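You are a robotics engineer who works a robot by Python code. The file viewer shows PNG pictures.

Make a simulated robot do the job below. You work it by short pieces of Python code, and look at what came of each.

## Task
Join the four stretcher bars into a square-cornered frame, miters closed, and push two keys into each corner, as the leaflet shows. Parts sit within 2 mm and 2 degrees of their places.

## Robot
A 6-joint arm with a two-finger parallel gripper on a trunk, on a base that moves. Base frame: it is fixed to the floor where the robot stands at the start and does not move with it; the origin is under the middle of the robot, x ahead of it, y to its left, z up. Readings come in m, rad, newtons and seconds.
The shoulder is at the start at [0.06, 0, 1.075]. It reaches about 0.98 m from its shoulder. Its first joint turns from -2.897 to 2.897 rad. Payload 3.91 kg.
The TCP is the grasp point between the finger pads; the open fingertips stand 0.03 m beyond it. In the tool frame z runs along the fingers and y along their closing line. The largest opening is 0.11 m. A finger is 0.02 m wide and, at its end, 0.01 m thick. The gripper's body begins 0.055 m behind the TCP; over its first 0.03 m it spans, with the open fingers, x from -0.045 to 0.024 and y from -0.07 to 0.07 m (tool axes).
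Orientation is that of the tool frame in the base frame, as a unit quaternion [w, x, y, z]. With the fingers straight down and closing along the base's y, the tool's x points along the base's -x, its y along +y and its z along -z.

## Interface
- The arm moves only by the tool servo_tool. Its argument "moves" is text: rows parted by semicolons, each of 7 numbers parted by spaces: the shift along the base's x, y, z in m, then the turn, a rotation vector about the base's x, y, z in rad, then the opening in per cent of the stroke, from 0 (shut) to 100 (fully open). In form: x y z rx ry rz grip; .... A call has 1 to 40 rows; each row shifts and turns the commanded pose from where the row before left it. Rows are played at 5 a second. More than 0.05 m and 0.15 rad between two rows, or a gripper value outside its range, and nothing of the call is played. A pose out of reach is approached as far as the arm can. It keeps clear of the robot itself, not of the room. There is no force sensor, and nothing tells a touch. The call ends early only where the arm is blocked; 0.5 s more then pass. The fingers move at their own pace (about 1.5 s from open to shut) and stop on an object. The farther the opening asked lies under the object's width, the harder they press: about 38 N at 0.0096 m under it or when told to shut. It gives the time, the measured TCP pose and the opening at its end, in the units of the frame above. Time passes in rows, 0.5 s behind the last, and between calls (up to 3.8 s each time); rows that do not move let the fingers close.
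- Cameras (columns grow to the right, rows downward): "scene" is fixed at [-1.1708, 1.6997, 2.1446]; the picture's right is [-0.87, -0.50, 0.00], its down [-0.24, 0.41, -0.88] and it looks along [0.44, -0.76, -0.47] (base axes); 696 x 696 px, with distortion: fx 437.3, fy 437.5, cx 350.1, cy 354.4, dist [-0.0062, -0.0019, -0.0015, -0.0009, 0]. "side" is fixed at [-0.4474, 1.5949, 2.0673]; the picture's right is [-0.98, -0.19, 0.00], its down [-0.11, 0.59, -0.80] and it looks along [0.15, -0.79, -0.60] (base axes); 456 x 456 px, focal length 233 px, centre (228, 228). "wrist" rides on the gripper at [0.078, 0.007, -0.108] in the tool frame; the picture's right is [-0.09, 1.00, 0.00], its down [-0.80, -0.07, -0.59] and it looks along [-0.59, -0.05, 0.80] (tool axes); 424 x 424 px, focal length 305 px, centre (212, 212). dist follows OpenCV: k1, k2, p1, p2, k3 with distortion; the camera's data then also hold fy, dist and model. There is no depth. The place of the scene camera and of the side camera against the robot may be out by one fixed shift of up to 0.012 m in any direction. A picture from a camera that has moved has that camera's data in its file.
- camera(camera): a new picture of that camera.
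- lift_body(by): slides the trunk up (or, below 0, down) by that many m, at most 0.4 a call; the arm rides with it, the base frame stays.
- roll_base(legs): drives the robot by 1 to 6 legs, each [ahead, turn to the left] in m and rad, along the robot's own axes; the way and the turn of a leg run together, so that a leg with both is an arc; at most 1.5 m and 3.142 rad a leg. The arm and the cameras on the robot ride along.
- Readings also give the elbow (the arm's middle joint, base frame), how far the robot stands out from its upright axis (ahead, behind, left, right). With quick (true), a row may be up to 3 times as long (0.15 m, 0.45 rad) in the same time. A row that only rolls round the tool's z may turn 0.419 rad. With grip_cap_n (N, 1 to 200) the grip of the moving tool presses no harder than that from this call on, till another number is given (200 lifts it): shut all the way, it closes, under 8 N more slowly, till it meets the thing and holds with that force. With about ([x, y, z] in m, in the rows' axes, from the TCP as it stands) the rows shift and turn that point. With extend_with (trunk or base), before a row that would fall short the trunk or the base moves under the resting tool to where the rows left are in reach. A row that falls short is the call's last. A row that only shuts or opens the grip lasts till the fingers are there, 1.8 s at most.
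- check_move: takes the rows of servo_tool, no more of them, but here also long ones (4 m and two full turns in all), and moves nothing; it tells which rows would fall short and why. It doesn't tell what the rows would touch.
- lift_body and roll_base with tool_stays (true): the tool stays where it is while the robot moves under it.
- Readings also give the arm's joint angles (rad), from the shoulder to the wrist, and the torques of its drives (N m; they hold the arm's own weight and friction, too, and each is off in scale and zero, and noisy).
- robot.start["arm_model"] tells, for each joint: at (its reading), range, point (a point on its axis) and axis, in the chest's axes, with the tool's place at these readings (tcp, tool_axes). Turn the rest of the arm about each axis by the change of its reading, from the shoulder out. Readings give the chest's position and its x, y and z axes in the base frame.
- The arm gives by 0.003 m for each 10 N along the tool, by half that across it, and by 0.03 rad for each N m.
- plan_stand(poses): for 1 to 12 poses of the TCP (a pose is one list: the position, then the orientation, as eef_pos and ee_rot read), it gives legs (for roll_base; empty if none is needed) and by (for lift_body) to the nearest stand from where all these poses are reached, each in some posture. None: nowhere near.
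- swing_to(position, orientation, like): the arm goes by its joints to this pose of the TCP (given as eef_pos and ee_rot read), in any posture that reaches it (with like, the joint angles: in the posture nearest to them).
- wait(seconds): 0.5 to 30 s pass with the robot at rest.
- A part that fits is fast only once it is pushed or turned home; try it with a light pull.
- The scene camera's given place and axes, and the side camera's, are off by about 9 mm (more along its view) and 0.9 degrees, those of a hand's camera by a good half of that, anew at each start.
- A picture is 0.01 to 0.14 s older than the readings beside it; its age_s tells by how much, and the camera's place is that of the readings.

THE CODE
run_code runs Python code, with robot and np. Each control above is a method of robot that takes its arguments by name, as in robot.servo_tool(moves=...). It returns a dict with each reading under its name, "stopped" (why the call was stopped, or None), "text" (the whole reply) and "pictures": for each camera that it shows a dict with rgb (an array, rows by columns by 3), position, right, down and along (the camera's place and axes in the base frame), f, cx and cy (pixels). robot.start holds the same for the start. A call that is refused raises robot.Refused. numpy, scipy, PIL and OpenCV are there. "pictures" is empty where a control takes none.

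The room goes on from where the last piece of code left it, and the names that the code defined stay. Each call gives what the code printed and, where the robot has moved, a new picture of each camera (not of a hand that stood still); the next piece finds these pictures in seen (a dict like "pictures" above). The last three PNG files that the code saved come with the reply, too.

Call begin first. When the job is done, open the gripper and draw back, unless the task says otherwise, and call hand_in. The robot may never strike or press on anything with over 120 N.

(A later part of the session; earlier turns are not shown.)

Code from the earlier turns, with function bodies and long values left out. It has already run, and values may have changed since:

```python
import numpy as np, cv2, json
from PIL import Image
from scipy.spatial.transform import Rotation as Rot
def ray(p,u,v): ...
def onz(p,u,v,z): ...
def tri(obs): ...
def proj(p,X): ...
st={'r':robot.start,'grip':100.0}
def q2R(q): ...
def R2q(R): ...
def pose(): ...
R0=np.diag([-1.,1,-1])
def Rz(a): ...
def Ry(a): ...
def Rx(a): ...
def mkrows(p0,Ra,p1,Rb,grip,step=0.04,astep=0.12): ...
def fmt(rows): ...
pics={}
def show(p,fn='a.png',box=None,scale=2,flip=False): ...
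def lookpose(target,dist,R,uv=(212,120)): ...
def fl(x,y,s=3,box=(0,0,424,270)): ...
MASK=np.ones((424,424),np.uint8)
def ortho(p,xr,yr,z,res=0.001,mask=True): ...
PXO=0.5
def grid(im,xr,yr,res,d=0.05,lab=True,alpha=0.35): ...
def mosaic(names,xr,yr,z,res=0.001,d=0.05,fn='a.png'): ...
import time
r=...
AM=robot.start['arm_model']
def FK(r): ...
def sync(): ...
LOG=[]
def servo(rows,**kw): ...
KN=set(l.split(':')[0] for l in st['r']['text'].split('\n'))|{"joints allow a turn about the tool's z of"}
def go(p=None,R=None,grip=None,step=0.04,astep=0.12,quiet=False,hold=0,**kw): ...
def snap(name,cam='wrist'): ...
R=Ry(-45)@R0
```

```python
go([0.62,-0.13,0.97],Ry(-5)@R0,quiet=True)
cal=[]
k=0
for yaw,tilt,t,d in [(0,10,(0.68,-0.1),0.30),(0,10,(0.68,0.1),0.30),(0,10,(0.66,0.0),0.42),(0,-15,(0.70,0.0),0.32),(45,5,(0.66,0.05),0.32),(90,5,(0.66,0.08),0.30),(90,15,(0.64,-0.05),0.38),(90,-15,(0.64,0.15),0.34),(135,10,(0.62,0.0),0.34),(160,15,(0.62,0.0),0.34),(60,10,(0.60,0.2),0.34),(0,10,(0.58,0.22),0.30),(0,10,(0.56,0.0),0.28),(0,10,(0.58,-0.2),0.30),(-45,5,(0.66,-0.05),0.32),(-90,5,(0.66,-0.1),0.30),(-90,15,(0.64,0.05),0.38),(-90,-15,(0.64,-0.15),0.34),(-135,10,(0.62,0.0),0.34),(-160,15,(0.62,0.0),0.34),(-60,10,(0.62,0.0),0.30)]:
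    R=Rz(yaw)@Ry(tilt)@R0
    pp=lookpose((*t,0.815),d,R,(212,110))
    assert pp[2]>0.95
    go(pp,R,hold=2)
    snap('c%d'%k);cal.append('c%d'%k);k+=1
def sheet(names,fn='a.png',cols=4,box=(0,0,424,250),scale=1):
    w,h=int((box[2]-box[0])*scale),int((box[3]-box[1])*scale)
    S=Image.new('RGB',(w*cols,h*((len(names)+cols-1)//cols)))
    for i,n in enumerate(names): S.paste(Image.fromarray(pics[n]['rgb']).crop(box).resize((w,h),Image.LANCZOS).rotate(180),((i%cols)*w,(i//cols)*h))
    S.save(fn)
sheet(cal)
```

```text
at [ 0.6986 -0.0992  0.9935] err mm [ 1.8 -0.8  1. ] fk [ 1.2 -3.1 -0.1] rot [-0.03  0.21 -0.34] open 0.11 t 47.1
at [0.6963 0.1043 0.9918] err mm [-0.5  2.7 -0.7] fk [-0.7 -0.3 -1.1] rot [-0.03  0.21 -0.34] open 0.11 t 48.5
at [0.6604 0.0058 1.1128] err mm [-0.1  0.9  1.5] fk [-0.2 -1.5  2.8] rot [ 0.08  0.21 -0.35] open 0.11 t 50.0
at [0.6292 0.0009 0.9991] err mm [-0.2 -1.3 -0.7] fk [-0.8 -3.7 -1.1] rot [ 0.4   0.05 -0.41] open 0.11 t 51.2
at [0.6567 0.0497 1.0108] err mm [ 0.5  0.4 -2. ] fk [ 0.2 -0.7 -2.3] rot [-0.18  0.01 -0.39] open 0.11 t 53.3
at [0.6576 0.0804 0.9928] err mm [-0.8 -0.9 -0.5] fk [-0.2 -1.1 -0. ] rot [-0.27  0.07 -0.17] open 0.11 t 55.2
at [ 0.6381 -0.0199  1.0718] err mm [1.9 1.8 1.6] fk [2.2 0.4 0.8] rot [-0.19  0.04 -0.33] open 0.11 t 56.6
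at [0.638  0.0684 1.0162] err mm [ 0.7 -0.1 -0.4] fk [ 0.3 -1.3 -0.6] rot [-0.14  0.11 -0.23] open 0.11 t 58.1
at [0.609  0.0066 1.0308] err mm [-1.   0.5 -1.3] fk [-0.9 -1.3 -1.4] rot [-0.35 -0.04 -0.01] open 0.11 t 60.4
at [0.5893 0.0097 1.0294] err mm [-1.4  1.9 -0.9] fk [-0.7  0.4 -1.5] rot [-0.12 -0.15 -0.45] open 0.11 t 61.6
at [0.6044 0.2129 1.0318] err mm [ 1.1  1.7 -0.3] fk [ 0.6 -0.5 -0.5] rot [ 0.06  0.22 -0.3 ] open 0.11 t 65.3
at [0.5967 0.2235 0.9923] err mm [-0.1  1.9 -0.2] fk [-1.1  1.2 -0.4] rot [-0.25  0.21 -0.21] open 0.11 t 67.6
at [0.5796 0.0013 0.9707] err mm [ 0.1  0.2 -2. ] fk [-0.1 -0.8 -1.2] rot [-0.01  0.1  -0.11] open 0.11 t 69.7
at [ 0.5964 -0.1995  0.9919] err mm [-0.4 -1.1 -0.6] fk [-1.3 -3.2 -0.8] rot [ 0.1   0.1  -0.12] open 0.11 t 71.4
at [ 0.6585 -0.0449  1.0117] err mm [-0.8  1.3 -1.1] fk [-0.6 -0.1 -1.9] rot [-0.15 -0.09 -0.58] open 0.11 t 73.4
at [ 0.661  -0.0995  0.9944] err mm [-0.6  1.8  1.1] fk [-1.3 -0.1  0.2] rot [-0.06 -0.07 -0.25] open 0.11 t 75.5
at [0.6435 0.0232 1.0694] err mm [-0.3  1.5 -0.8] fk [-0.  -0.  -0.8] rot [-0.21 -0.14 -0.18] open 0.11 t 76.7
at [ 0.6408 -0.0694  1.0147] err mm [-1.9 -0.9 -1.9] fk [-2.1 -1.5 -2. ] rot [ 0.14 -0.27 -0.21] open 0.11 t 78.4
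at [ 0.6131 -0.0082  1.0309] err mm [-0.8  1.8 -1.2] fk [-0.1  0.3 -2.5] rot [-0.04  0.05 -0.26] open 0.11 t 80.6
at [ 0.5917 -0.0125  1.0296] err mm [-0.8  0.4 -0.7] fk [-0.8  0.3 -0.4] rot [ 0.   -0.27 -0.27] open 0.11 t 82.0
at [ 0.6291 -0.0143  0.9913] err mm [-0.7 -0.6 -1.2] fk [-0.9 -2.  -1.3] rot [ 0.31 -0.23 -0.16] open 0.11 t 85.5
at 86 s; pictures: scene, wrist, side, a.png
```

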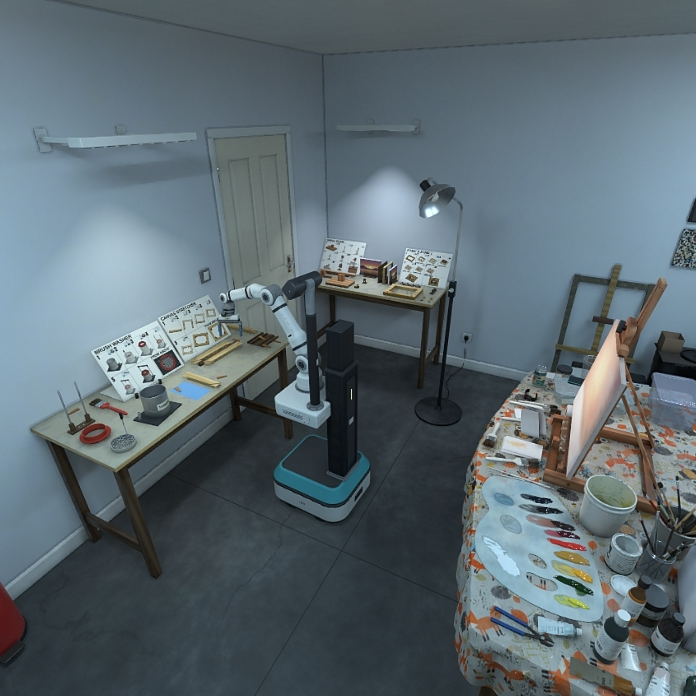

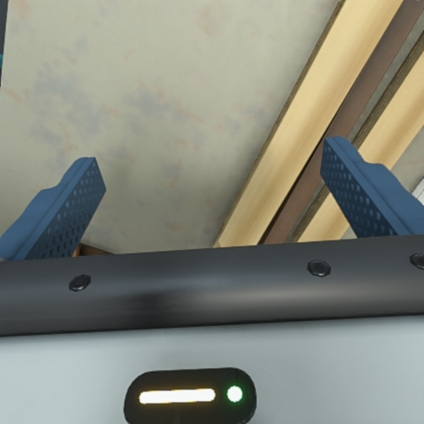

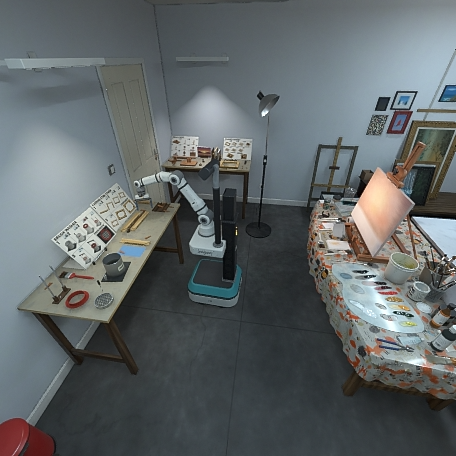

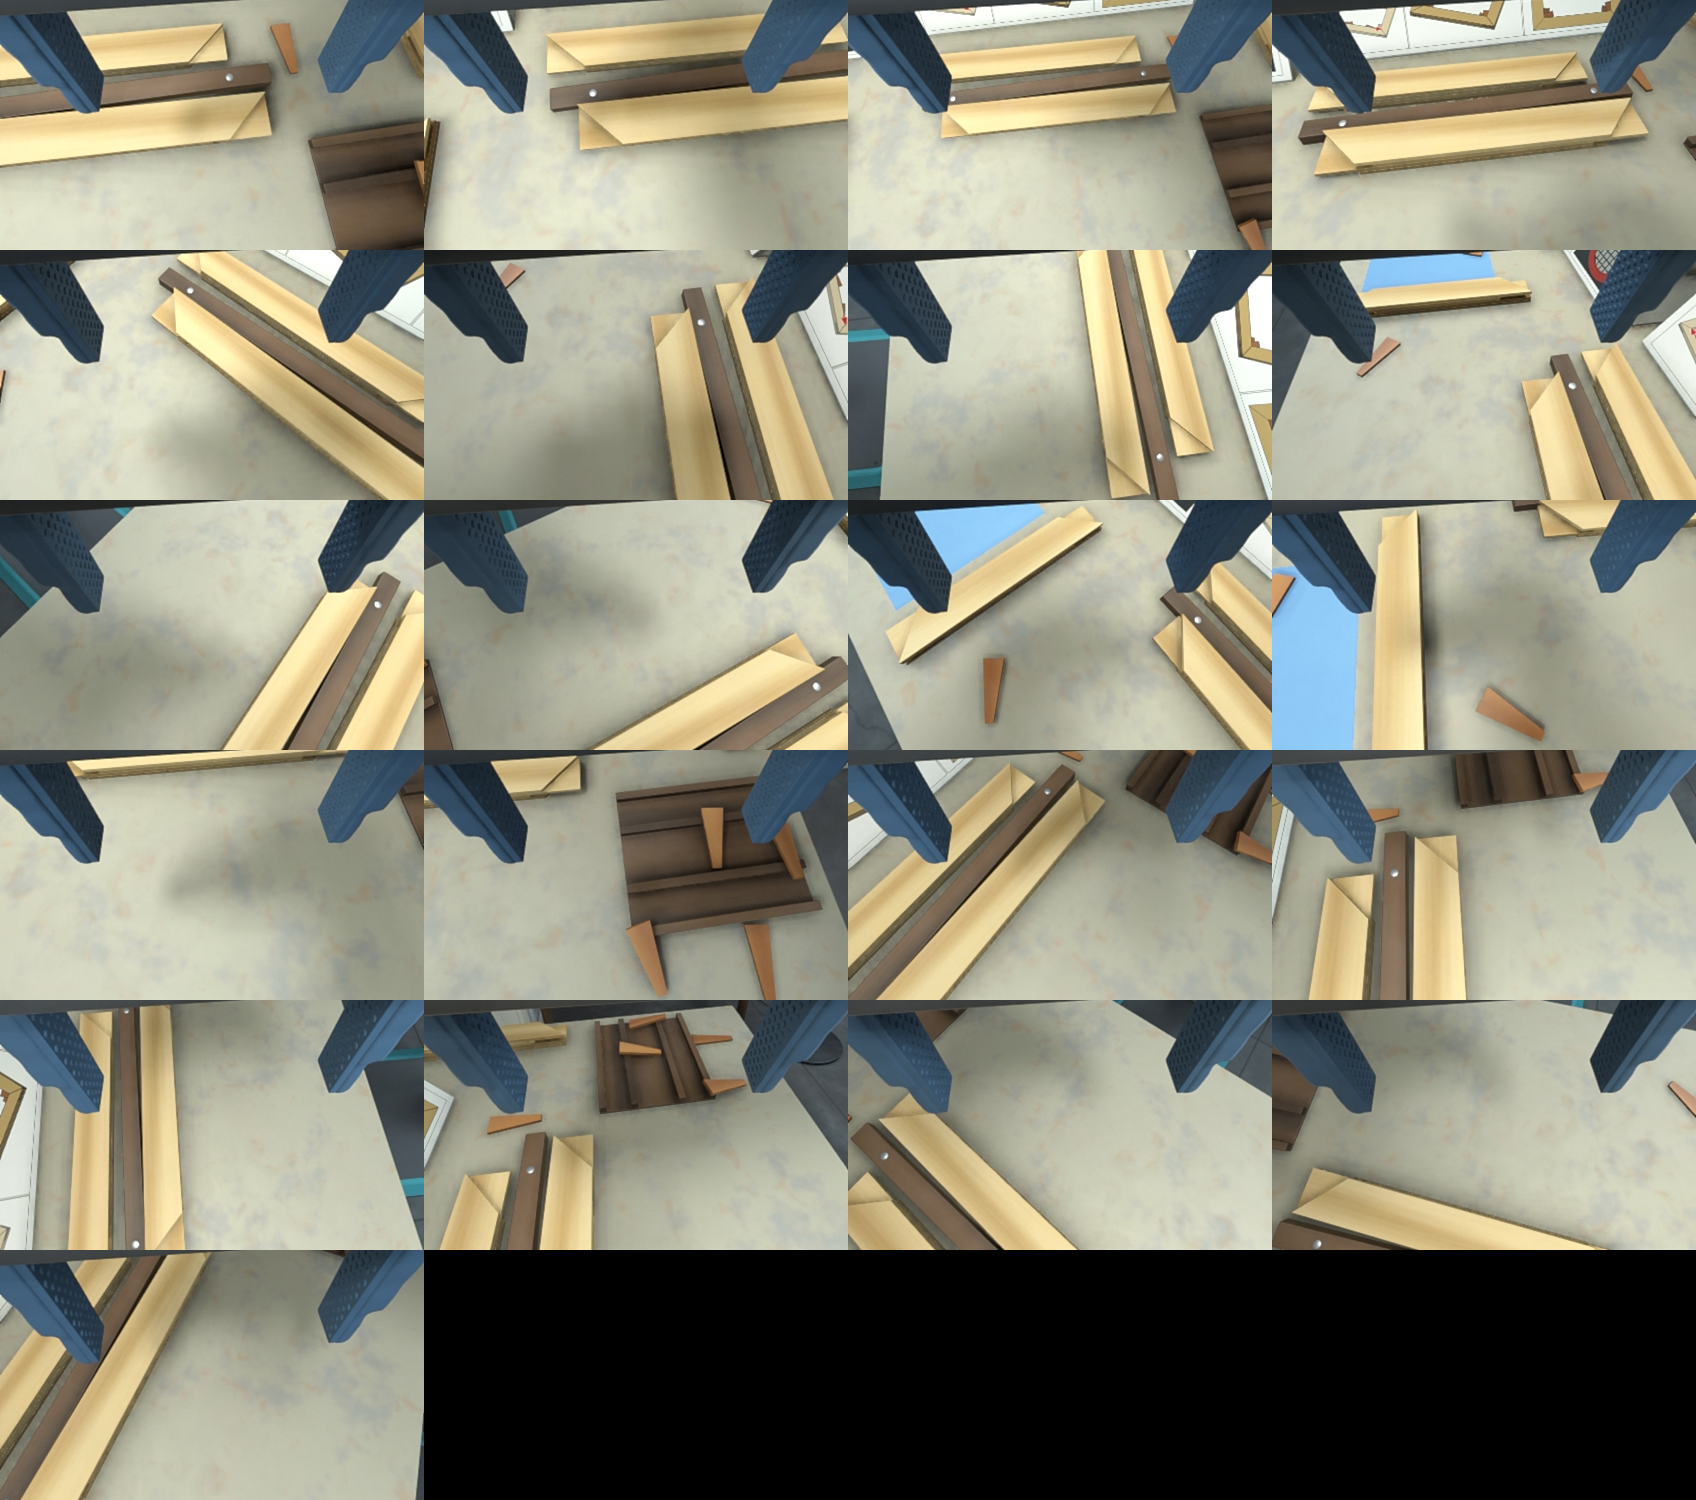

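```python
from scipy.optimize import least_squares
from scipy import ndimage as ndi, sparse
def camR(p): 
    U,_,Vt=np.linalg.svd(np.stack([p['right'],p['down'],p['along']],1));return U@Vt
allw=[n for n in pics if pics[n]['rgb'].shape[0]==424]
CAM_R=Rot.from_matrix([pics[n]['R'].T@camR(pics[n]) for n in allw]).mean().as_matrix()
ts=np.array([(camR(pics[n])@CAM_R.T).T@(pics[n]['position']-pics[n]['tcp']) for n in allw]);CAM_T=ts.mean(0);print(CAM_T,ts.std(0))
F=305.1
def withpose(p,pos,Rc): 
    return dict(rgb=p['rgb'],position=np.array(pos),right=Rc[:,0],down=Rc[:,1],along=Rc[:,2],f=F,cx=212.,cy=212.)
def tablefeat(p):
    im=p['rgb'].astype(np.float32)+4
    sm=cv2.GaussianBlur(im,(0,0),1.0)
    rg=np.log(sm[...,0]/sm[...,1]);bg=np.log(sm[...,2]/sm[...,1])
    m=(MASK>0)&(sm[...,1]>70)&(rg>-0.09)&(rg<0.055)&(bg>-0.26)&(bg<0.03)
    m=cv2.morphologyEx(m.astype(np.uint8),cv2.MORPH_CLOSE,np.ones((5,5),np.uint8))
    m=cv2.erode(m,np.ones((7,7),np.uint8),borderValue=1)
    return np.stack([np.log(im[...,2]/im[...,0]),np.log(im[...,0]/im[...,1]),np.log(im.sum(2))],2),m
f_,m_=tablefeat(pics['c10'])
a=np.hstack([np.clip((cv2.GaussianBlur(f_[...,0],(0,0),1)+0.25)*900,0,255),np.clip((cv2.GaussianBlur(f_[...,1],(0,0),1)+0.1)*1500,0,255),m_*255])[:250]
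Image.fromarray(a.astype(np.uint8)).save('a.png')
```

```text
[ 0.0778  0.0067 -0.1078] [0.0008 0.0007 0.0008]
at 86 s; pictures: a.png
```

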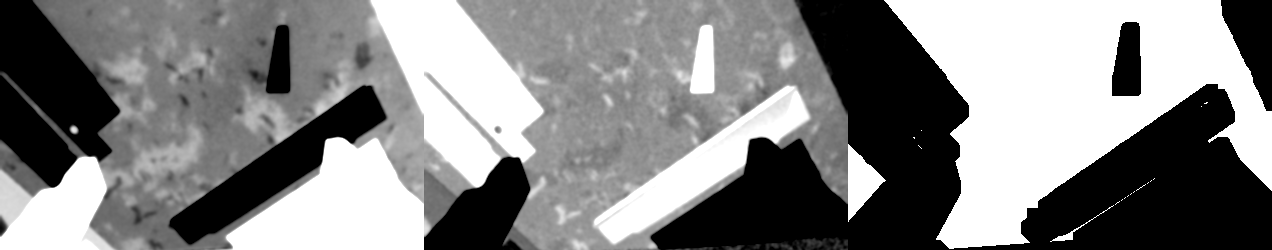

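```python
XR=(0.42,0.84);YR=(-0.38,0.36);RES=0.001
gx=np.arange(XR[0],XR[1],RES);gy=np.arange(YR[0],YR[1],RES);GX,GY=np.meshgrid(gx,gy,indexing='ij')
def bp(im,m,s1=1.0,s2=8):
    m=m.astype(np.float32)
    g=lambda s:cv2.GaussianBlur(im*m[...,None],(0,0),s)/(cv2.GaussianBlur(m,(0,0),s)[...,None]+1e-4)
    return (g(s1)-g(s2))*m[...,None]
def orthof(p,cam,z):
    f,m=tablefeat(p)
    P3=np.stack([GX.ravel(),GY.ravel(),np.full(GX.size,z)],1)
    uv=(proj(cam,P3)-PXO).astype(np.float32);dep=((P3-cam['position'])@cam['along']).reshape(GX.shape)
    mu,mv=uv[:,0].reshape(GX.shape),uv[:,1].reshape(GX.shape)
    o=cv2.remap(f[...,:2].copy(),mu,mv,cv2.INTER_LINEAR);mm=cv2.remap(m,mu,mv,cv2.INTER_NEAREST)*(dep>0.05)
    el=(cam['position'][2]-z)/np.linalg.norm(P3-cam['position'],axis=1).reshape(GX.shape)
    mm=(mm*(el>0.5)).astype(np.uint8)
    return bp(o,mm).astype(np.float32),mm
def subpk(c):
    i,j=np.unravel_index(c.argmax(),c.shape)
    if i in(0,c.shape[0]-1) or j in(0,c.shape[1]-1): return None
    g=np.array([c[i+1,j]-c[i-1,j],c[i,j+1]-c[i,j-1]])/2
    hxy=(c[i+1,j+1]+c[i-1,j-1]-c[i+1,j-1]-c[i-1,j+1])/4
    H=np.array([[c[i+1,j]+c[i-1,j]-2*c[i,j],hxy],[hxy,c[i,j+1]+c[i,j-1]-2*c[i,j]]])
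    if np.linalg.det(H)<=1e-7: return None
    d=-np.linalg.solve(H,g)
    if np.abs(d).max()>1: return None
    return i+d[0],j+d[1],c[i,j]
def matchall(names,cams,z,S=12,h=14,stepg=22):
    O={n:orthof(pics[n],cams[n],z) for n in names};obs=[];k=0
    for i in range(h+S,len(gx)-h-S,stepg):
        for j in range(h+S,len(gy)-h-S,stepg):
            ok=[n for n in names if O[n][1][i-h:i+h+1,j-h:j+h+1].all()]
            if len(ok)<2: continue
            X=np.array([gx[i],gy[j],z]);ok.sort(key=lambda n:np.linalg.norm(cams[n]['position']-X))
            T=O[ok[0]][0][i-h:i+h+1,j-h:j+h+1]
            if T.std()<0.005: continue
            cur=[(ok[0],k,proj(cams[ok[0]],X)[0])]
            for n in ok[1:]:
                c=cv2.matchTemplate(O[n][0][i-h-S:i+h+S+1,j-h-S:j+h+S+1],T,cv2.TM_CCOEFF_NORMED);s_=subpk(c)
                if s_ and s_[2]>0.8: cur.append((n,k,proj(cams[n],X+[(s_[0]-S)*RES,(s_[1]-S)*RES,0])[0]))
            if len(cur)>1: obs+=cur;k+=1
    return obs,k
names=cal+['s1','s2','s3','s4','s5']
cams={n:withpose(pics[n],pics[n]['position'],camR(pics[n])) for n in names}
def BA(names,obs,K,cams,z,sp=0.001,sr=0.002):
    idx={n:i for i,n in enumerate(names)};ci=np.array([idx[o[0]] for o in obs]);ki=np.array([o[1] for o in obs]);uv=np.array([o[2] for o in obs])
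    P0=np.array([pics[n]['position'] for n in names]);Rr=np.array([camR(pics[n]) for n in names])
    X0=np.zeros((K,2))
    for o in obs[::-1]: X0[o[1]]=onz(cams[o[0]],*o[2],z)[:2]
    N=len(names)
    def unpack(x):
        he=x[:6];zz=x[6];d=x[8:8+6*N].reshape(N,6)
        Rc=Rot.from_rotvec(d[:,3:]).as_matrix()@Rr@Rot.from_rotvec(he[3:]).as_matrix()
        return P0+Rr@he[:3]+d[:,:3],Rc,zz,d,x[8+6*N:].reshape(K,2)
    def res(x):
        Pc,Rc,zz,d,X=unpack(x);X3=np.c_[X,np.full(K,zz)]
        c=np.einsum('nji,nj->ni',Rc[ci],X3[ki]-Pc[ci])
        e=(212+(F+x[7])*c[:,:2]/c[:,2:]-uv)/0.25
        e=np.sign(e)*np.sqrt(2*4*(np.sqrt(1+e**2/4)-1))
        return np.r_[e.ravel(),(d/np.array([sp]*3+[sr]*3)).ravel(),x[7]/0.05]
    x0=np.r_[np.zeros(6),z,0,np.zeros(6*N),X0.ravel()]
    Sp=sparse.lil_matrix((2*len(obs)+6*N+1,len(x0)),dtype=int)
    for a in range(len(obs)):
        Sp[2*a:2*a+2,:8]=1;Sp[2*a:2*a+2,8+6*ci[a]:14+6*ci[a]]=1;Sp[2*a:2*a+2,8+6*N+2*ki[a]:10+6*N+2*ki[a]]=1
    for a in range(6*N): Sp[2*len(obs)+a,8+a]=1
    Sp[-1,7]=1
    from scipy.optimize._numdiff import approx_derivative,group_columns
    Sp=Sp.tocsr();gr=group_columns(Sp);x=x0
    for it in range(15):
        r=res(x);J=approx_derivative(res,x,method='2-point',abs_step=1e-7,sparsity=(Sp,gr)).toarray();H=J.T@J
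        dx=-np.linalg.solve(H,J.T@r);a=1
        while (res(x+a*dx)**2).sum()>(r**2).sum() and a>0.01:a/=2
        x=x+a*dx
    sd=np.sqrt(np.diag(np.linalg.inv(H)))
    Pc,Rc,zz,d,X=unpack(x)
    print('rms px',0.25*np.sqrt((res(x)[:2*len(obs)]**2).mean()),'n',len(obs),'he mm',x[:3]*1000,'deg',np.degrees(x[3:6]),'z',zz,'sd',sd[:7]*1000)
    return x[:6],zz,{n:withpose(pics[n],Pc[i],Rc[i]) for i,n in enumerate(names)},d
z=0.812
for S in (14,5):
    obs,K=matchall(names,cams,z,S=S)
    HE,z,cams,d=BA(names,obs,K,cams,z)
print(np.c_[d[:,:3]*1000,np.degrees(d[:,3:])].round(2))
```

```text
rms px 0.11763146838169179 n 1248 he mm [1.2129 4.1735 5.2954] deg [ 0.3252  0.0623 -0.0011] z 0.8179737404783801 sd [0.2545 0.7557 1.2705 0.6727 0.9398 1.4455 1.525 ]
rms px 0.11069086844430356 n 1249 he mm [1.1619 4.2078 4.9831] deg [ 0.3026  0.0653 -0.0035] z 0.8182828471883974 sd [0.2545 0.754  1.2698 0.6663 0.9389 1.4483 1.5251]
[[ 0.39 -0.52 -1.1  -0.07 -0.02 -0.13]
 [-0.41  0.25 -0.36  0.08  0.03 -0.04]
 [ 0.01 -0.78  0.5  -0.05  0.   -0.11]
 [-0.13  0.59  0.44  0.01 -0.    0.02]
 [-0.1  -0.62 -0.35 -0.04  0.02 -0.03]
 [-0.58  0.03 -0.13  0.02 -0.01 -0.04]
 [ 0.11  0.53 -0.95  0.02  0.01  0.05]
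 [-0.03  0.1   0.65 -0.09  0.12  0.06]
 [-0.69  1.    0.98  0.1   0.07 -0.03]
 [-0.06 -0.73  0.07  0.02  0.04  0.05]
 [-0.12 -0.01  1.1  -0.03  0.04 -0.01]
 [ 0.22 -0.99 -0.6  -0.03 -0.04  0.  ]
 [ 0.26 -0.48  0.47 -0.04  0.04  0.03]
 [-0.46  0.1   0.39 -0.   -0.04  0.08]
 [-0.09 -0.74  0.14 -0.04 -0.04 -0.04]
 [-0.05 -0.33  0.15 -0.01 -0.04 -0.03]
 [ 0.16  0.55 -0.4   0.05 -0.03  0.02]
 [ 0.13  0.45 -0.12  0.08 -0.01 -0.03]
 [ 0.74  0.71 -0.03 -0.01 -0.04  0.09]
 [ 0.75  0.31 -0.49  0.09 -0.01  0.07]
 [ 0.5  -0.78  0.28 -0.09 -0.05  0.07]
 [-0.66 -0.13  0.56  0.01  0.03  0.04]
 [-0.46  0.61 -0.2  -0.03  0.01 -0.01]
 [ 0.17  0.1  -0.64 -0.02  0.02  0.05]
 [-0.02  0.43  0.29  0.04 -0.02 -0.05]
 [ 0.48  0.4  -0.62  0.    0.01 -0.  ]]
at 86 s; pictures: none, as the robot has not moved
```

```python
ZT=z
CT=CAM_T+CAM_R@HE[:3]; CR=CAM_R@Rot.from_rotvec(HE[3:]).as_matrix();print(CT)
def toolof(cam):
    R=camR(cam)@CR.T; return cam['position']-R@CT,R
E=[]
for n in cal:
    t,R=toolof(cams[n]);p=pics[n]
    E.append(np.r_[(t-p['cp'])*1000,(t-p['tcp'])*1000,(t-p['fk'][0])*1000,np.degrees(Rot.from_matrix(R@p['cR'].T).as_rotvec())])
E=np.array(E);print(E.round(2));print(E.mean(0),E.std(0))
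def buildmap(names,cams):
    acc=np.zeros(GX.shape+(2,),np.float32);W=np.zeros(GX.shape,np.float32)
    for n in names:
        o,m=orthof(pics[n],cams[n],ZT)
        dist=np.sqrt((GX-cams[n]['position'][0])**2+(GY-cams[n]['position'][1])**2+(ZT-cams[n]['position'][2])**2)
        w=(np.minimum(ndi.distance_transform_edt(m),10)/10)**2/dist**4
        acc+=o*w[...,None];W+=w
    return (acc/(W[...,None]+1e-6)).astype(np.float32),(W>2).astype(np.uint8)
MAP,MAPM=buildmap(names,cams)
Image.fromarray(np.clip(128+MAP[::-1,::-1,0]*2500,0,255).astype(np.uint8)).resize((1480,840)).save('a.png')
```

```text
[ 0.0713  0.0073 -0.1063]
[[ 1.98 -1.04  0.25  0.17 -0.22 -0.75  0.79  2.04  0.38  0.04  0.11 -0.39]
 [-0.07  0.73 -0.57  0.42 -1.94  0.12  0.6   1.    0.54  0.01  0.09 -0.42]
 [ 0.22  0.12  2.72  0.32 -0.75  1.26  0.46  1.67 -0.1   0.1   0.1  -0.39]
 [-0.85 -1.54 -0.34 -0.68 -0.27  0.32 -0.01  2.2   0.81  0.35  0.   -0.37]
 [ 0.45  0.74 -1.88 -0.04  0.33  0.1   0.25  1.47  0.39 -0.09 -0.05 -0.4 ]
 [-0.53  0.13 -0.26  0.24  0.99  0.22 -0.29  1.26 -0.23 -0.25  0.14 -0.09]
 [ 2.42  2.64  0.94  0.49  0.82 -0.62  0.22  2.24  0.19 -0.18  0.02 -0.27]
 [ 1.02 -0.44  0.36  0.29 -0.3   0.73  0.71  0.84  0.99 -0.19  0.19 -0.22]
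 [-1.07  0.16 -1.46 -0.03 -0.34 -0.15 -0.2   1.5  -0.09 -0.19 -0.05 -0.05]
 [-1.63  1.8  -1.41 -0.27 -0.12 -0.51 -0.91  1.42  0.09 -0.13 -0.29 -0.35]
 [ 1.05  1.02 -0.33 -0.03 -0.69 -0.01  0.46  1.49  0.18  0.13  0.16 -0.35]
 [ 0.24  1.99 -0.62  0.33  0.12 -0.42  1.29  0.81 -0.25 -0.14  0.2  -0.3 ]
 [ 0.5   0.77 -1.59  0.41  0.54  0.4   0.63  1.62 -0.39  0.06  0.14 -0.2 ]
 [-0.41 -1.06 -0.55 -0.02  0.06  0.04  0.85  2.11  0.28  0.14  0.1  -0.21]
 [ 0.23  1.56 -1.73  1.02  0.25 -0.65  0.81  1.64  0.2  -0.16  0.12 -0.59]
 [-0.94  1.06 -0.09 -0.32 -0.69 -1.21  0.33  1.16 -0.25  0.09 -0.1  -0.15]
 [ 0.1   0.55 -0.99  0.43 -0.93 -0.16  0.14  0.57 -0.15 -0.08 -0.13 -0.25]
 [-1.93  0.67 -2.26 -0.01  1.53 -0.38  0.12  2.16 -0.27  0.04 -0.28 -0.15]
 [-0.2   0.86 -2.79  0.6  -0.9  -1.58 -0.09  0.57 -0.31 -0.03 -0.04 -0.28]
 [-1.17  1.24 -0.68 -0.36  0.84  0.02 -0.38  0.98 -0.3  -0.04 -0.23 -0.2 ]
 [-0.35 -0.25 -1.58  0.35  0.32 -0.38  0.53  1.79 -0.27  0.15 -0.07 -0.13]]
[-0.0456  0.5584 -0.7067  0.1573 -0.063  -0.1708  0.3007  1.4534  0.0679 -0.0175  0.0063 -0.2743] [1.0605 1.0206 1.1805 0.3721 0.7719 0.6154 0.4933 0.5147 0.3791 0.1458 0.146  0.1278]
at 86 s; pictures: a.png
```

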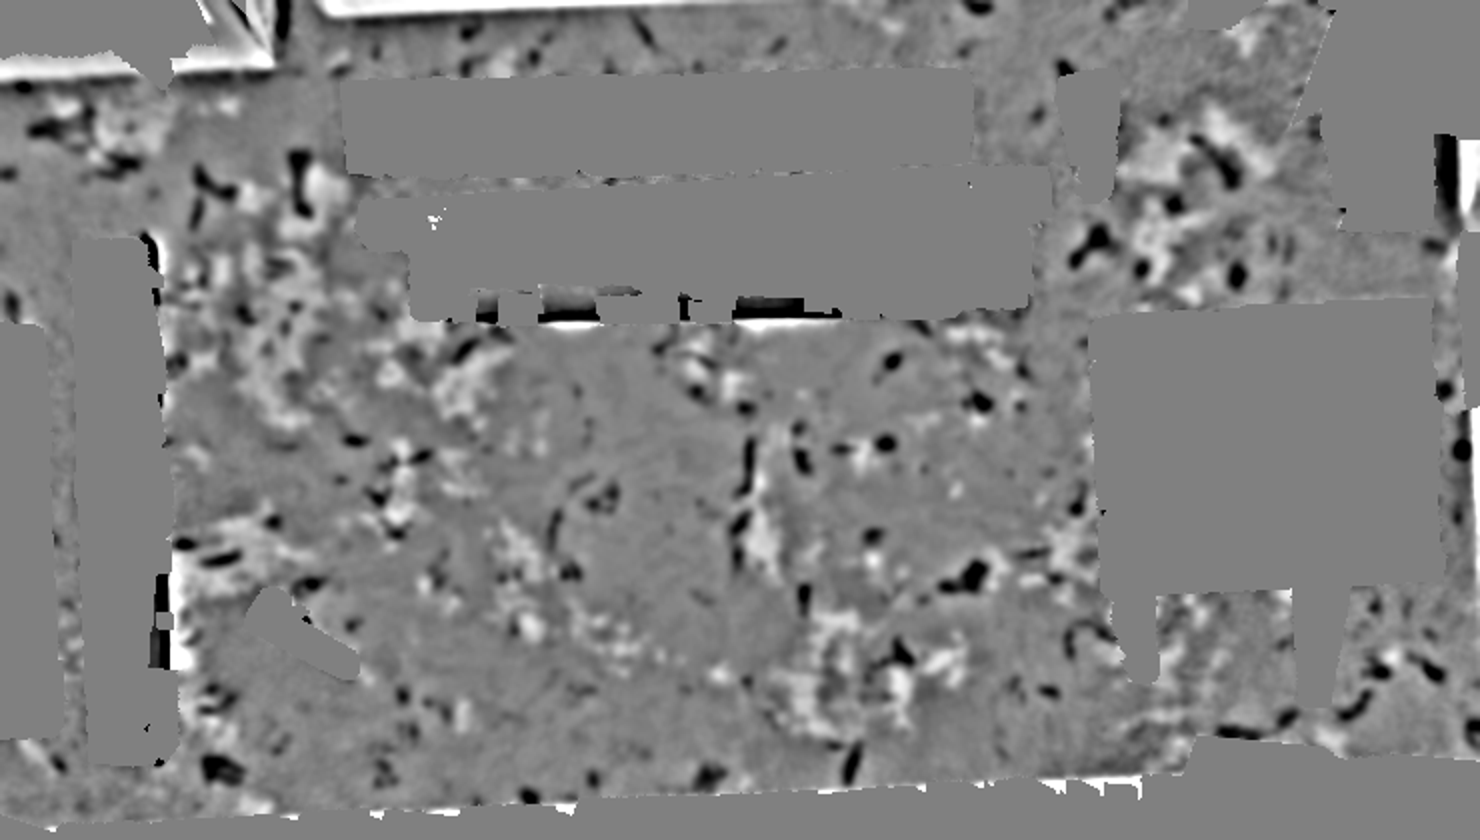

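```python
FKB=np.array([0.0003,0.00145,0.0001])
def priorcam(p):
    Rc=camR(p)@Rot.from_rotvec(HE[3:]).as_matrix();R=Rc@CR.T
    t=[p['position']+camR(p)@HE[:3]-R@CT,p['tcp']]
    if 'fk' in p: t.append(p['fk'][0]+FKB)
    return withpose(p,np.mean(t,0)+R@CT,Rc)
MAPM[(GX>0.79)]=0
MAPM[(GX>0.672)&(GX<0.70)&(GY>-0.16)&(GY<0.16)]=0
MAPM[(GY>0.262)&(GY<0.33)&(GX<0.73)]=0
MAPM[(GX<0.44+0.035*(0.1-GY))]=0; MAPM[GY<-0.35]=0
def locate(p,verbose=False,S=4,h=12,sp=0.0005,sr=0.001,off=None):
    c0=priorcam(p)
    if off is not None: c0=off(c0)
    cam=c0;t0,Rt0=toolof(c0);p['cam']=cam;p['nm']=0
    for it in range(2):
        o,m=orthof(p,cam,ZT);mm=m&MAPM;mp=bp(MAP,mm,0.3,8).astype(np.float32);o=bp(o,mm,0.3,8).astype(np.float32);Xs=[];U=[]
        ok=cv2.erode(mm,np.ones((2*h+1,2*h+1),np.uint8),borderValue=0)
        for i in range(h+S,len(gx)-h-S,10):
            for j in range(h+S,len(gy)-h-S,10):
                if not ok[i,j]: continue
                T=mp[i-h:i+h+1,j-h:j+h+1]
                if T.std()<0.004: continue
                s_=subpk(cv2.matchTemplate(o[i-h-S:i+h+S+1,j-h-S:j+h+S+1],T,cv2.TM_CCOEFF_NORMED))
                if s_ and s_[2]>0.8:
                    X=np.array([gx[i],gy[j],ZT]);Xs.append(X);U.append(proj(cam,X+[(s_[0]-S)*RES,(s_[1]-S)*RES,0])[0])
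        if len(Xs)<3: break
        Xs=np.array(Xs);U=np.array(U)
        def mk(x):
            R=Rot.from_rotvec(x[3:]).as_matrix()@Rt0;return withpose(p,t0+x[:3]+R@CT,R@CR)
        def res(x):
            e=((proj(mk(x),Xs)-U)/0.4).ravel();e=np.sign(e)*np.sqrt(2*(np.sqrt(1+e**2)-1))
            return np.r_[e,x[:3]/sp,x[3:]/sr]
        s_=least_squares(res,np.zeros(6),x_scale=1e-3);cam=mk(s_.x);p['nm']=len(Xs)
        p['sd']=np.sqrt(np.diag(np.linalg.inv(s_.jac.T@s_.jac)))[:3]*1000
    p['cam']=cam;p['t'],p['Rt']=toolof(cam)
    if verbose: print('loc n',p['nm'],'tool',p['t'],'vs prior',((p['t']-t0)*1000).round(2),'vs cmd',((p['t']-p.get('cp',t0))*1000).round(2),'sd',p.get('sd',np.zeros(3)).round(2))
    return cam
t0=time.time()
for n in ['c0','c5','c12','e0','e1','e0b','s0']: locate(pics[n],True)
print(time.time()-t0)
for n in names: pics[n]['cam']=cams[n];pics[n]['t'],pics[n]['Rt']=toolof(cams[n])
def top(ns,xr,yr,z,res=0.0002,d=0.01,fn='a.png',alpha=0.2):
    out=[grid(ortho(pics[n]['cam'],xr,yr,z,res)[0],xr,yr,res,d,alpha=alpha) for n in ns]
    Image.fromarray(np.hstack(out)).save(fn)
top(['c1','c5','c7'],(0.66,0.80),(0.09,0.19),ZT+0.018)
top(['c0','c15','c17'],(0.66,0.81),(-0.20,-0.09),ZT+0.018,fn='b.png')
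```

```text
loc n 77 tool [ 0.6987 -0.0995  0.993 ] vs prior [ 0.32 -0.24 -0.3 ] vs cmd [ 1.95 -1.15  0.47] sd [0.17 0.16 0.15]
loc n 211 tool [0.6579 0.0814 0.993 ] vs prior [-0.21  0.35 -0.13] vs cmd [-0.46  0.19 -0.31] sd [0.14 0.15 0.12]
loc n 286 tool [0.58   0.0018 0.9711] vs prior [ 0.24 -0.    0.13] vs cmd [ 0.45  0.71 -1.57] sd [0.13 0.1  0.06]
loc n 14 tool [0.6536 0.1215 0.9134] vs prior [-0.28 -0.12 -0.58] vs cmd [-2.79  0.98 -2.33] sd [0.34 0.18 0.27]
loc n 0 tool [ 0.6575 -0.1382  0.9152] vs prior [0. 0. 0.] vs cmd [ 1.11  1.32 -0.49] sd [0. 0. 0.]
loc n 0 tool [0.6549 0.005  0.9146] vs prior [0. 0. 0.] vs cmd [-0.97  0.17  0.78] sd [0. 0. 0.]
loc n 12 tool [ 0.7734 -0.2334  1.1325] vs prior [-0.1   0.64  0.  ] vs cmd [-0.1   0.64  0.  ] sd [0.29 0.28 0.48]
6.696597337722778
at 86 s; pictures: a.png, b.png
```

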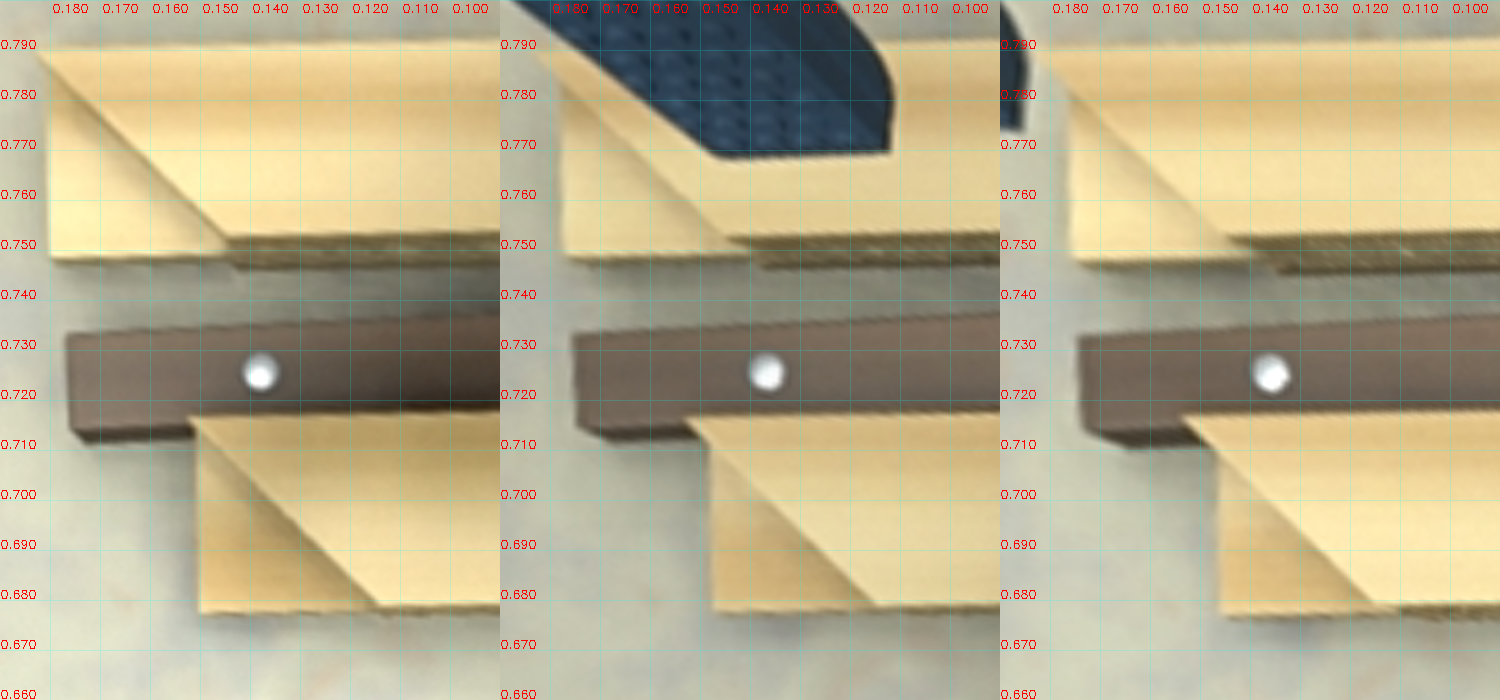

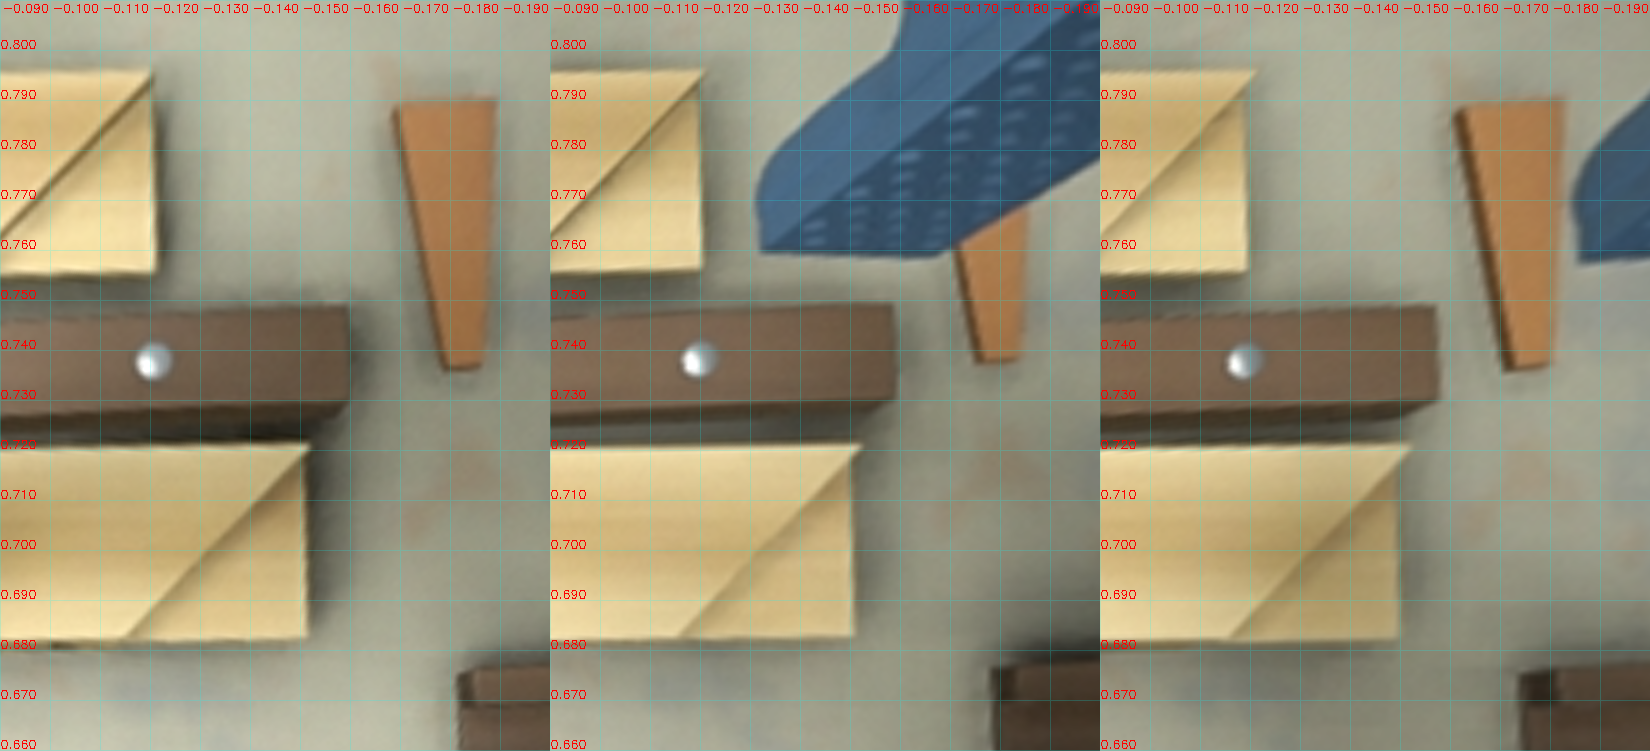

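```python
def barmodel(L,W=0.038,H=0.018,ks=0.015,ko=0.015,te=0.0,lay=None):
    a=L/2;z=np.array([0,.25,.5,.75,1])*H if lay is None else np.r_[0,lay,H]
    mit=[(-a,0),(a,0),(a-W,W),(-a+W,W)]
    pr=[(mit,z[0],z[1]),([(-a+W+ko,0),(a-te,0),(a-te,W),(-a+W+ks,W)],z[1],z[2]),([(-a+te,0),(a-W-ko,0),(a-W-ks,W),(-a+te,W)],z[2],z[3]),(mit,z[3],z[4])]
    E=[]
    def e(p,q,h,tag): E.append(((*p,h),(*q,h),tag))
    for i in range(4): e(mit[i],mit[(i+1)%4],H,'top')
    e((a-te,0),(a-te,W),z[2],'ten');e((a-te,W),(a-W,W),z[2],'ten');e((-a+te,0),(-a+te,W),z[3],'ten');e((-a+te,W),(-a+W,W),z[3],'ten')
    return dict(pr=pr,E=E)
def keymodel(L=0.055,w0=0.020,w1=0.008,t=0.004,sk=0.0):
    # origin: middle of the head's edge, bottom; x toward the tip
    po=[(0,-w0/2),(L,-w1/2+sk),(L,w1/2+sk),(0,w0/2)]
    return dict(pr=[(po,0,t)],E=[((*po[i],t),(*po[(i+1)%4],t),'top') for i in range(4)])
def boxmodel(L,W,H):
    po=[(-L/2,0),(L/2,0),(L/2,W),(-L/2,W)]
    return dict(pr=[(po,0,H)],E=[((*po[i],H),(*po[(i+1)%4],H),'top') for i in range(4)])
def T2(x,y,a,z=None): return (Rz(a),np.array([x,y,ZT if z is None else z]))
def occluded(X,C,objs):
    occ=np.zeros(len(X),bool)
    for m,(R,t) in objs:
        A=(X-t)@R;D=(C-t)@R-A
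        for po,z0,z1 in m['pr']:
            po=np.array(po);ed=np.roll(po,-1,0)-po;N=np.c_[ed[:,1],-ed[:,0],np.zeros(len(po))];N/=np.linalg.norm(N,axis=1)[:,None]
            b=(N[:,:2]*po).sum(1);N=np.r_[N,[[0,0,1],[0,0,-1]]];b=np.r_[b,z1,-z0]-1e-4
            num=b-A@N.T;den=D@N.T
            with np.errstate(divide='ignore',invalid='ignore'): s=num/den
            lo=np.where(den<0,s,-np.inf).max(1).clip(0);hi=np.where(den>0,s,np.inf).min(1).clip(None,1)
            occ|=lo<hi
    return occ
def fmask(p):
    if 'fm' not in p:
        im=cv2.GaussianBlur(p['rgb'].astype(np.float32),(0,0),0.8)
        blue=((im[...,2]>im[...,0]*1.25+4)&(im[...,0]<125)).astype(np.uint8)
        blue=cv2.dilate(cv2.morphologyEx(blue,cv2.MORPH_CLOSE,np.ones((5,5),np.uint8)),np.ones((7,7),np.uint8))
        m=np.ones((424,424),np.uint8);cv2.fillPoly(m,[np.array([(0,255),(424,229),(424,424),(0,424)])],0)
        p['fm']=(m>0)&(blue==0)
    return p['fm']
def samples(m,T,cam,objs,p,tags=None,sp=2.5):
    out=[]
    for k,(a,b,tag) in enumerate(m['E']):
        if tags and tag not in tags: continue
        A=T[0]@a+T[1];B=T[0]@b+T[1]
        n=int(np.clip(np.linalg.norm(B-A)/0.0004,8,800));s=np.linspace(0,1,n);X=A+s[:,None]*(B-A)
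        ok=(X-cam['position'])@cam['along']>0.03
        if ok.sum()<5: continue
        s=s[ok];X=X[ok];uv=proj(cam,X);ar=np.r_[0,np.cumsum(np.linalg.norm(np.diff(uv,axis=0),axis=1))]
        if ar[-1]<6: continue
        ii=np.unique(np.searchsorted(ar,np.arange(2.5,ar[-1]-2.4,sp))).clip(0,len(s)-1);s=s[ii];X=X[ii];dd=uv[-1]-uv[0];dd/=np.linalg.norm(dd);uv=uv[ii]
        ok=(uv>3).all(1)&(uv<420).all(1)
        ok[ok]=fmask(p)[uv[ok,1].astype(int),uv[ok,0].astype(int)]
        if ok.any(): ok[ok]=~occluded(X[ok],cam['position'],objs)
        for s_,u in zip(s[ok],uv[ok]): out.append((k,s_,u,dd))
    return out
def findedge(p,u,dd,rng,minG=4):
    if 'lin' not in p: p['lin']=p['rgb'].astype(np.float32)
    nn=np.array([-dd[1],dd[0]]);ts=np.arange(-rng-1.5,rng+1.51,0.25)
    G=u[None,None]-PXO+ts[:,None,None]*nn+np.array([-1.2,0,1.2])[None,:,None]*dd
    v=cv2.remap(p['lin'],G[...,0].astype(np.float32),G[...,1].astype(np.float32),cv2.INTER_CUBIC,borderMode=cv2.BORDER_REPLICATE).mean(1)
    g=ndi.gaussian_filter1d(v,1.6,axis=0,order=1)*4
    g=np.linalg.norm(g,axis=1)/1.73
    pk=[i for i in range(6,len(ts)-6) if g[i]>=g[i-1] and g[i]>g[i+1] and g[i]>minG]
    if not pk: return None
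    i=max(pk,key=lambda i:g[i]**0.5*np.exp(-0.5*(ts[i]/(0.7*rng))**2))
    o=0.5*(g[i-1]-g[i+1])/(g[i-1]-2*g[i]+g[i+1])
    return u+(ts[i]+0.25*o)*nn,nn,g[i]
def fit(build,x0,views,sig=None,rngs=(5,2.5,1.5),others=[],tags=None,verbose=True,minG=4):
    """build(x)-> list of (model,T), or build(x,p) when it takes two arguments"""
    x=np.array(x0,float);x0=x.copy();two=build.__code__.co_argcount==2
    B=(lambda x,p:build(x,p)) if two else (lambda x,p:build(x))
    sig=np.full(len(x),1e3) if sig is None else np.array(sig,float)
    for rng in rngs:
        D=[]
        for p in views:
            objs=B(x,p)
            for oi,(m,T) in enumerate(objs):
                rows=[]
                for k,s_,u,dd in samples(m,T,p['cam'],objs+others,p,tags):
                    e=findedge(p,u,dd,rng,minG)
                    if e: rows.append([k,s_,*e[0],*e[1],min(1,e[2]/12)])
                if rows: D.append((p,oi,np.array(rows)))
        def raw(x):
            out=[];last=None
            for p,oi,r in D:
                if last is None or (two and last is not p): objs=B(x,p);last=p
                m,T=objs[oi];k=r[:,0].astype(int);A=np.array([e[0] for e in m['E']])[k];Bq=np.array([e[1] for e in m['E']])[k]
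                X=(A+r[:,1:2]*(Bq-A))@T[0].T+T[1]
                out.append(((proj(p['cam'],X)-r[:,2:4])*r[:,4:6]).sum(1))
            return np.concatenate(out)
        w=np.concatenate([r[:,6] for _,_,r in D]);c=max(0.3,rng*0.2)
        def res(x):
            e=raw(x)/c;e=np.sign(e)*np.sqrt(np.log1p(e**2))*w*c/0.5
            return np.r_[e,(x-x0)/sig]
        s_=least_squares(res,x,x_scale='jac',diff_step=None);x=s_.x
    e=raw(x);sd=np.sqrt(np.diag(np.linalg.pinv(s_.jac.T@s_.jac)))
    fit.sd=sd;fit.D=D;fit.e=e
    if verbose: print('fit',np.array2string(x,precision=5),'n',len(e),'med|e| %.2f'%np.median(np.abs(e)),'sd',np.array2string(sd,precision=5))
    return x
def overlay(p,objs,fn='a.png',box=(0,0,424,255),scale=3,flip=True,alle=False,ret=False):
    im=np.array(Image.fromarray(p['rgb']).crop(box).resize((int((box[2]-box[0])*scale),int((box[3]-box[1])*scale)),Image.BICUBIC))
    for m,T in objs:
        mm=m
        if alle:
            E=[]
            for po,z0,z1 in m['pr']:
                for i in range(len(po)):
                    a,b=po[i],po[(i+1)%len(po)];E+=[((*a,z0),(*b,z0),''),((*a,z1),(*b,z1),''),((*a,z0),(*a,z1),'')]
            mm=dict(E=E)
        for k,s_,u,dd in samples(mm,T,p['cam'],objs,p,sp=max(1.5,9/scale)):
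            q=(u-np.array(box[:2]))*scale-0.5
            cv2.circle(im,(int(q[0]*16),int(q[1]*16)),14,(255,0,255),-1,cv2.LINE_AA,4)
    im=Image.fromarray(im)
    if flip: im=im.rotate(180)
    if ret: return im
    im.save(fn)
V=[pics[n] for n in cal]
x=fit(lambda x:[(barmodel(x[6],x[7],x[8],te=x[9]),T2(*x[:3])),(barmodel(x[6],x[7],x[8],te=x[9]),T2(*x[3:6]))],[0.719,0.0,90.9,0.7935,0.0305,91.2,0.305,0.038,0.018,0.0005],V,rngs=(2.5,1.5,1.0))
BA0=x[:3];BD0=x[3:6]
xf=fit(lambda x:[(boxmodel(x[3],x[4],x[5]),T2(*x[:3]))],[0.742,0.008,92.7,0.336,0.019,0.012],V,others=[(barmodel(0.305),T2(*BA0))],rngs=(3,1.5,1.0))
objs=[(barmodel(x[6],x[7],x[8],te=x[9]),T2(*BA0)),(barmodel(x[6],x[7],x[8],te=x[9]),T2(*BD0)),(boxmodel(*xf[3:]),T2(*xf[:3]))]
overlay(pics['e0'],objs,'a.png',box=(62,0,362,180),scale=4.5,alle=True)
overlay(pics['e1'],objs,'b.png',box=(62,0,362,180),scale=4.5,alle=True)
```

```text
fit [ 0.71858  0.00044 90.8737   0.79234  0.03127 91.07217  0.30429  0.03815  0.0198   0.00039] n 6215 med|e| 0.10 sd [0.00002 0.00003 0.00656 0.00003 0.00004 0.00913 0.00008 0.00002 0.00005 0.00005]
fit [ 0.74333  0.00893 92.76281  0.33971  0.01982  0.01311] n 2790 med|e| 0.15 sd [0.00005 0.00007 0.00858 0.00018 0.00003 0.00011]
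at 86 s; pictures: a.png, b.png
```

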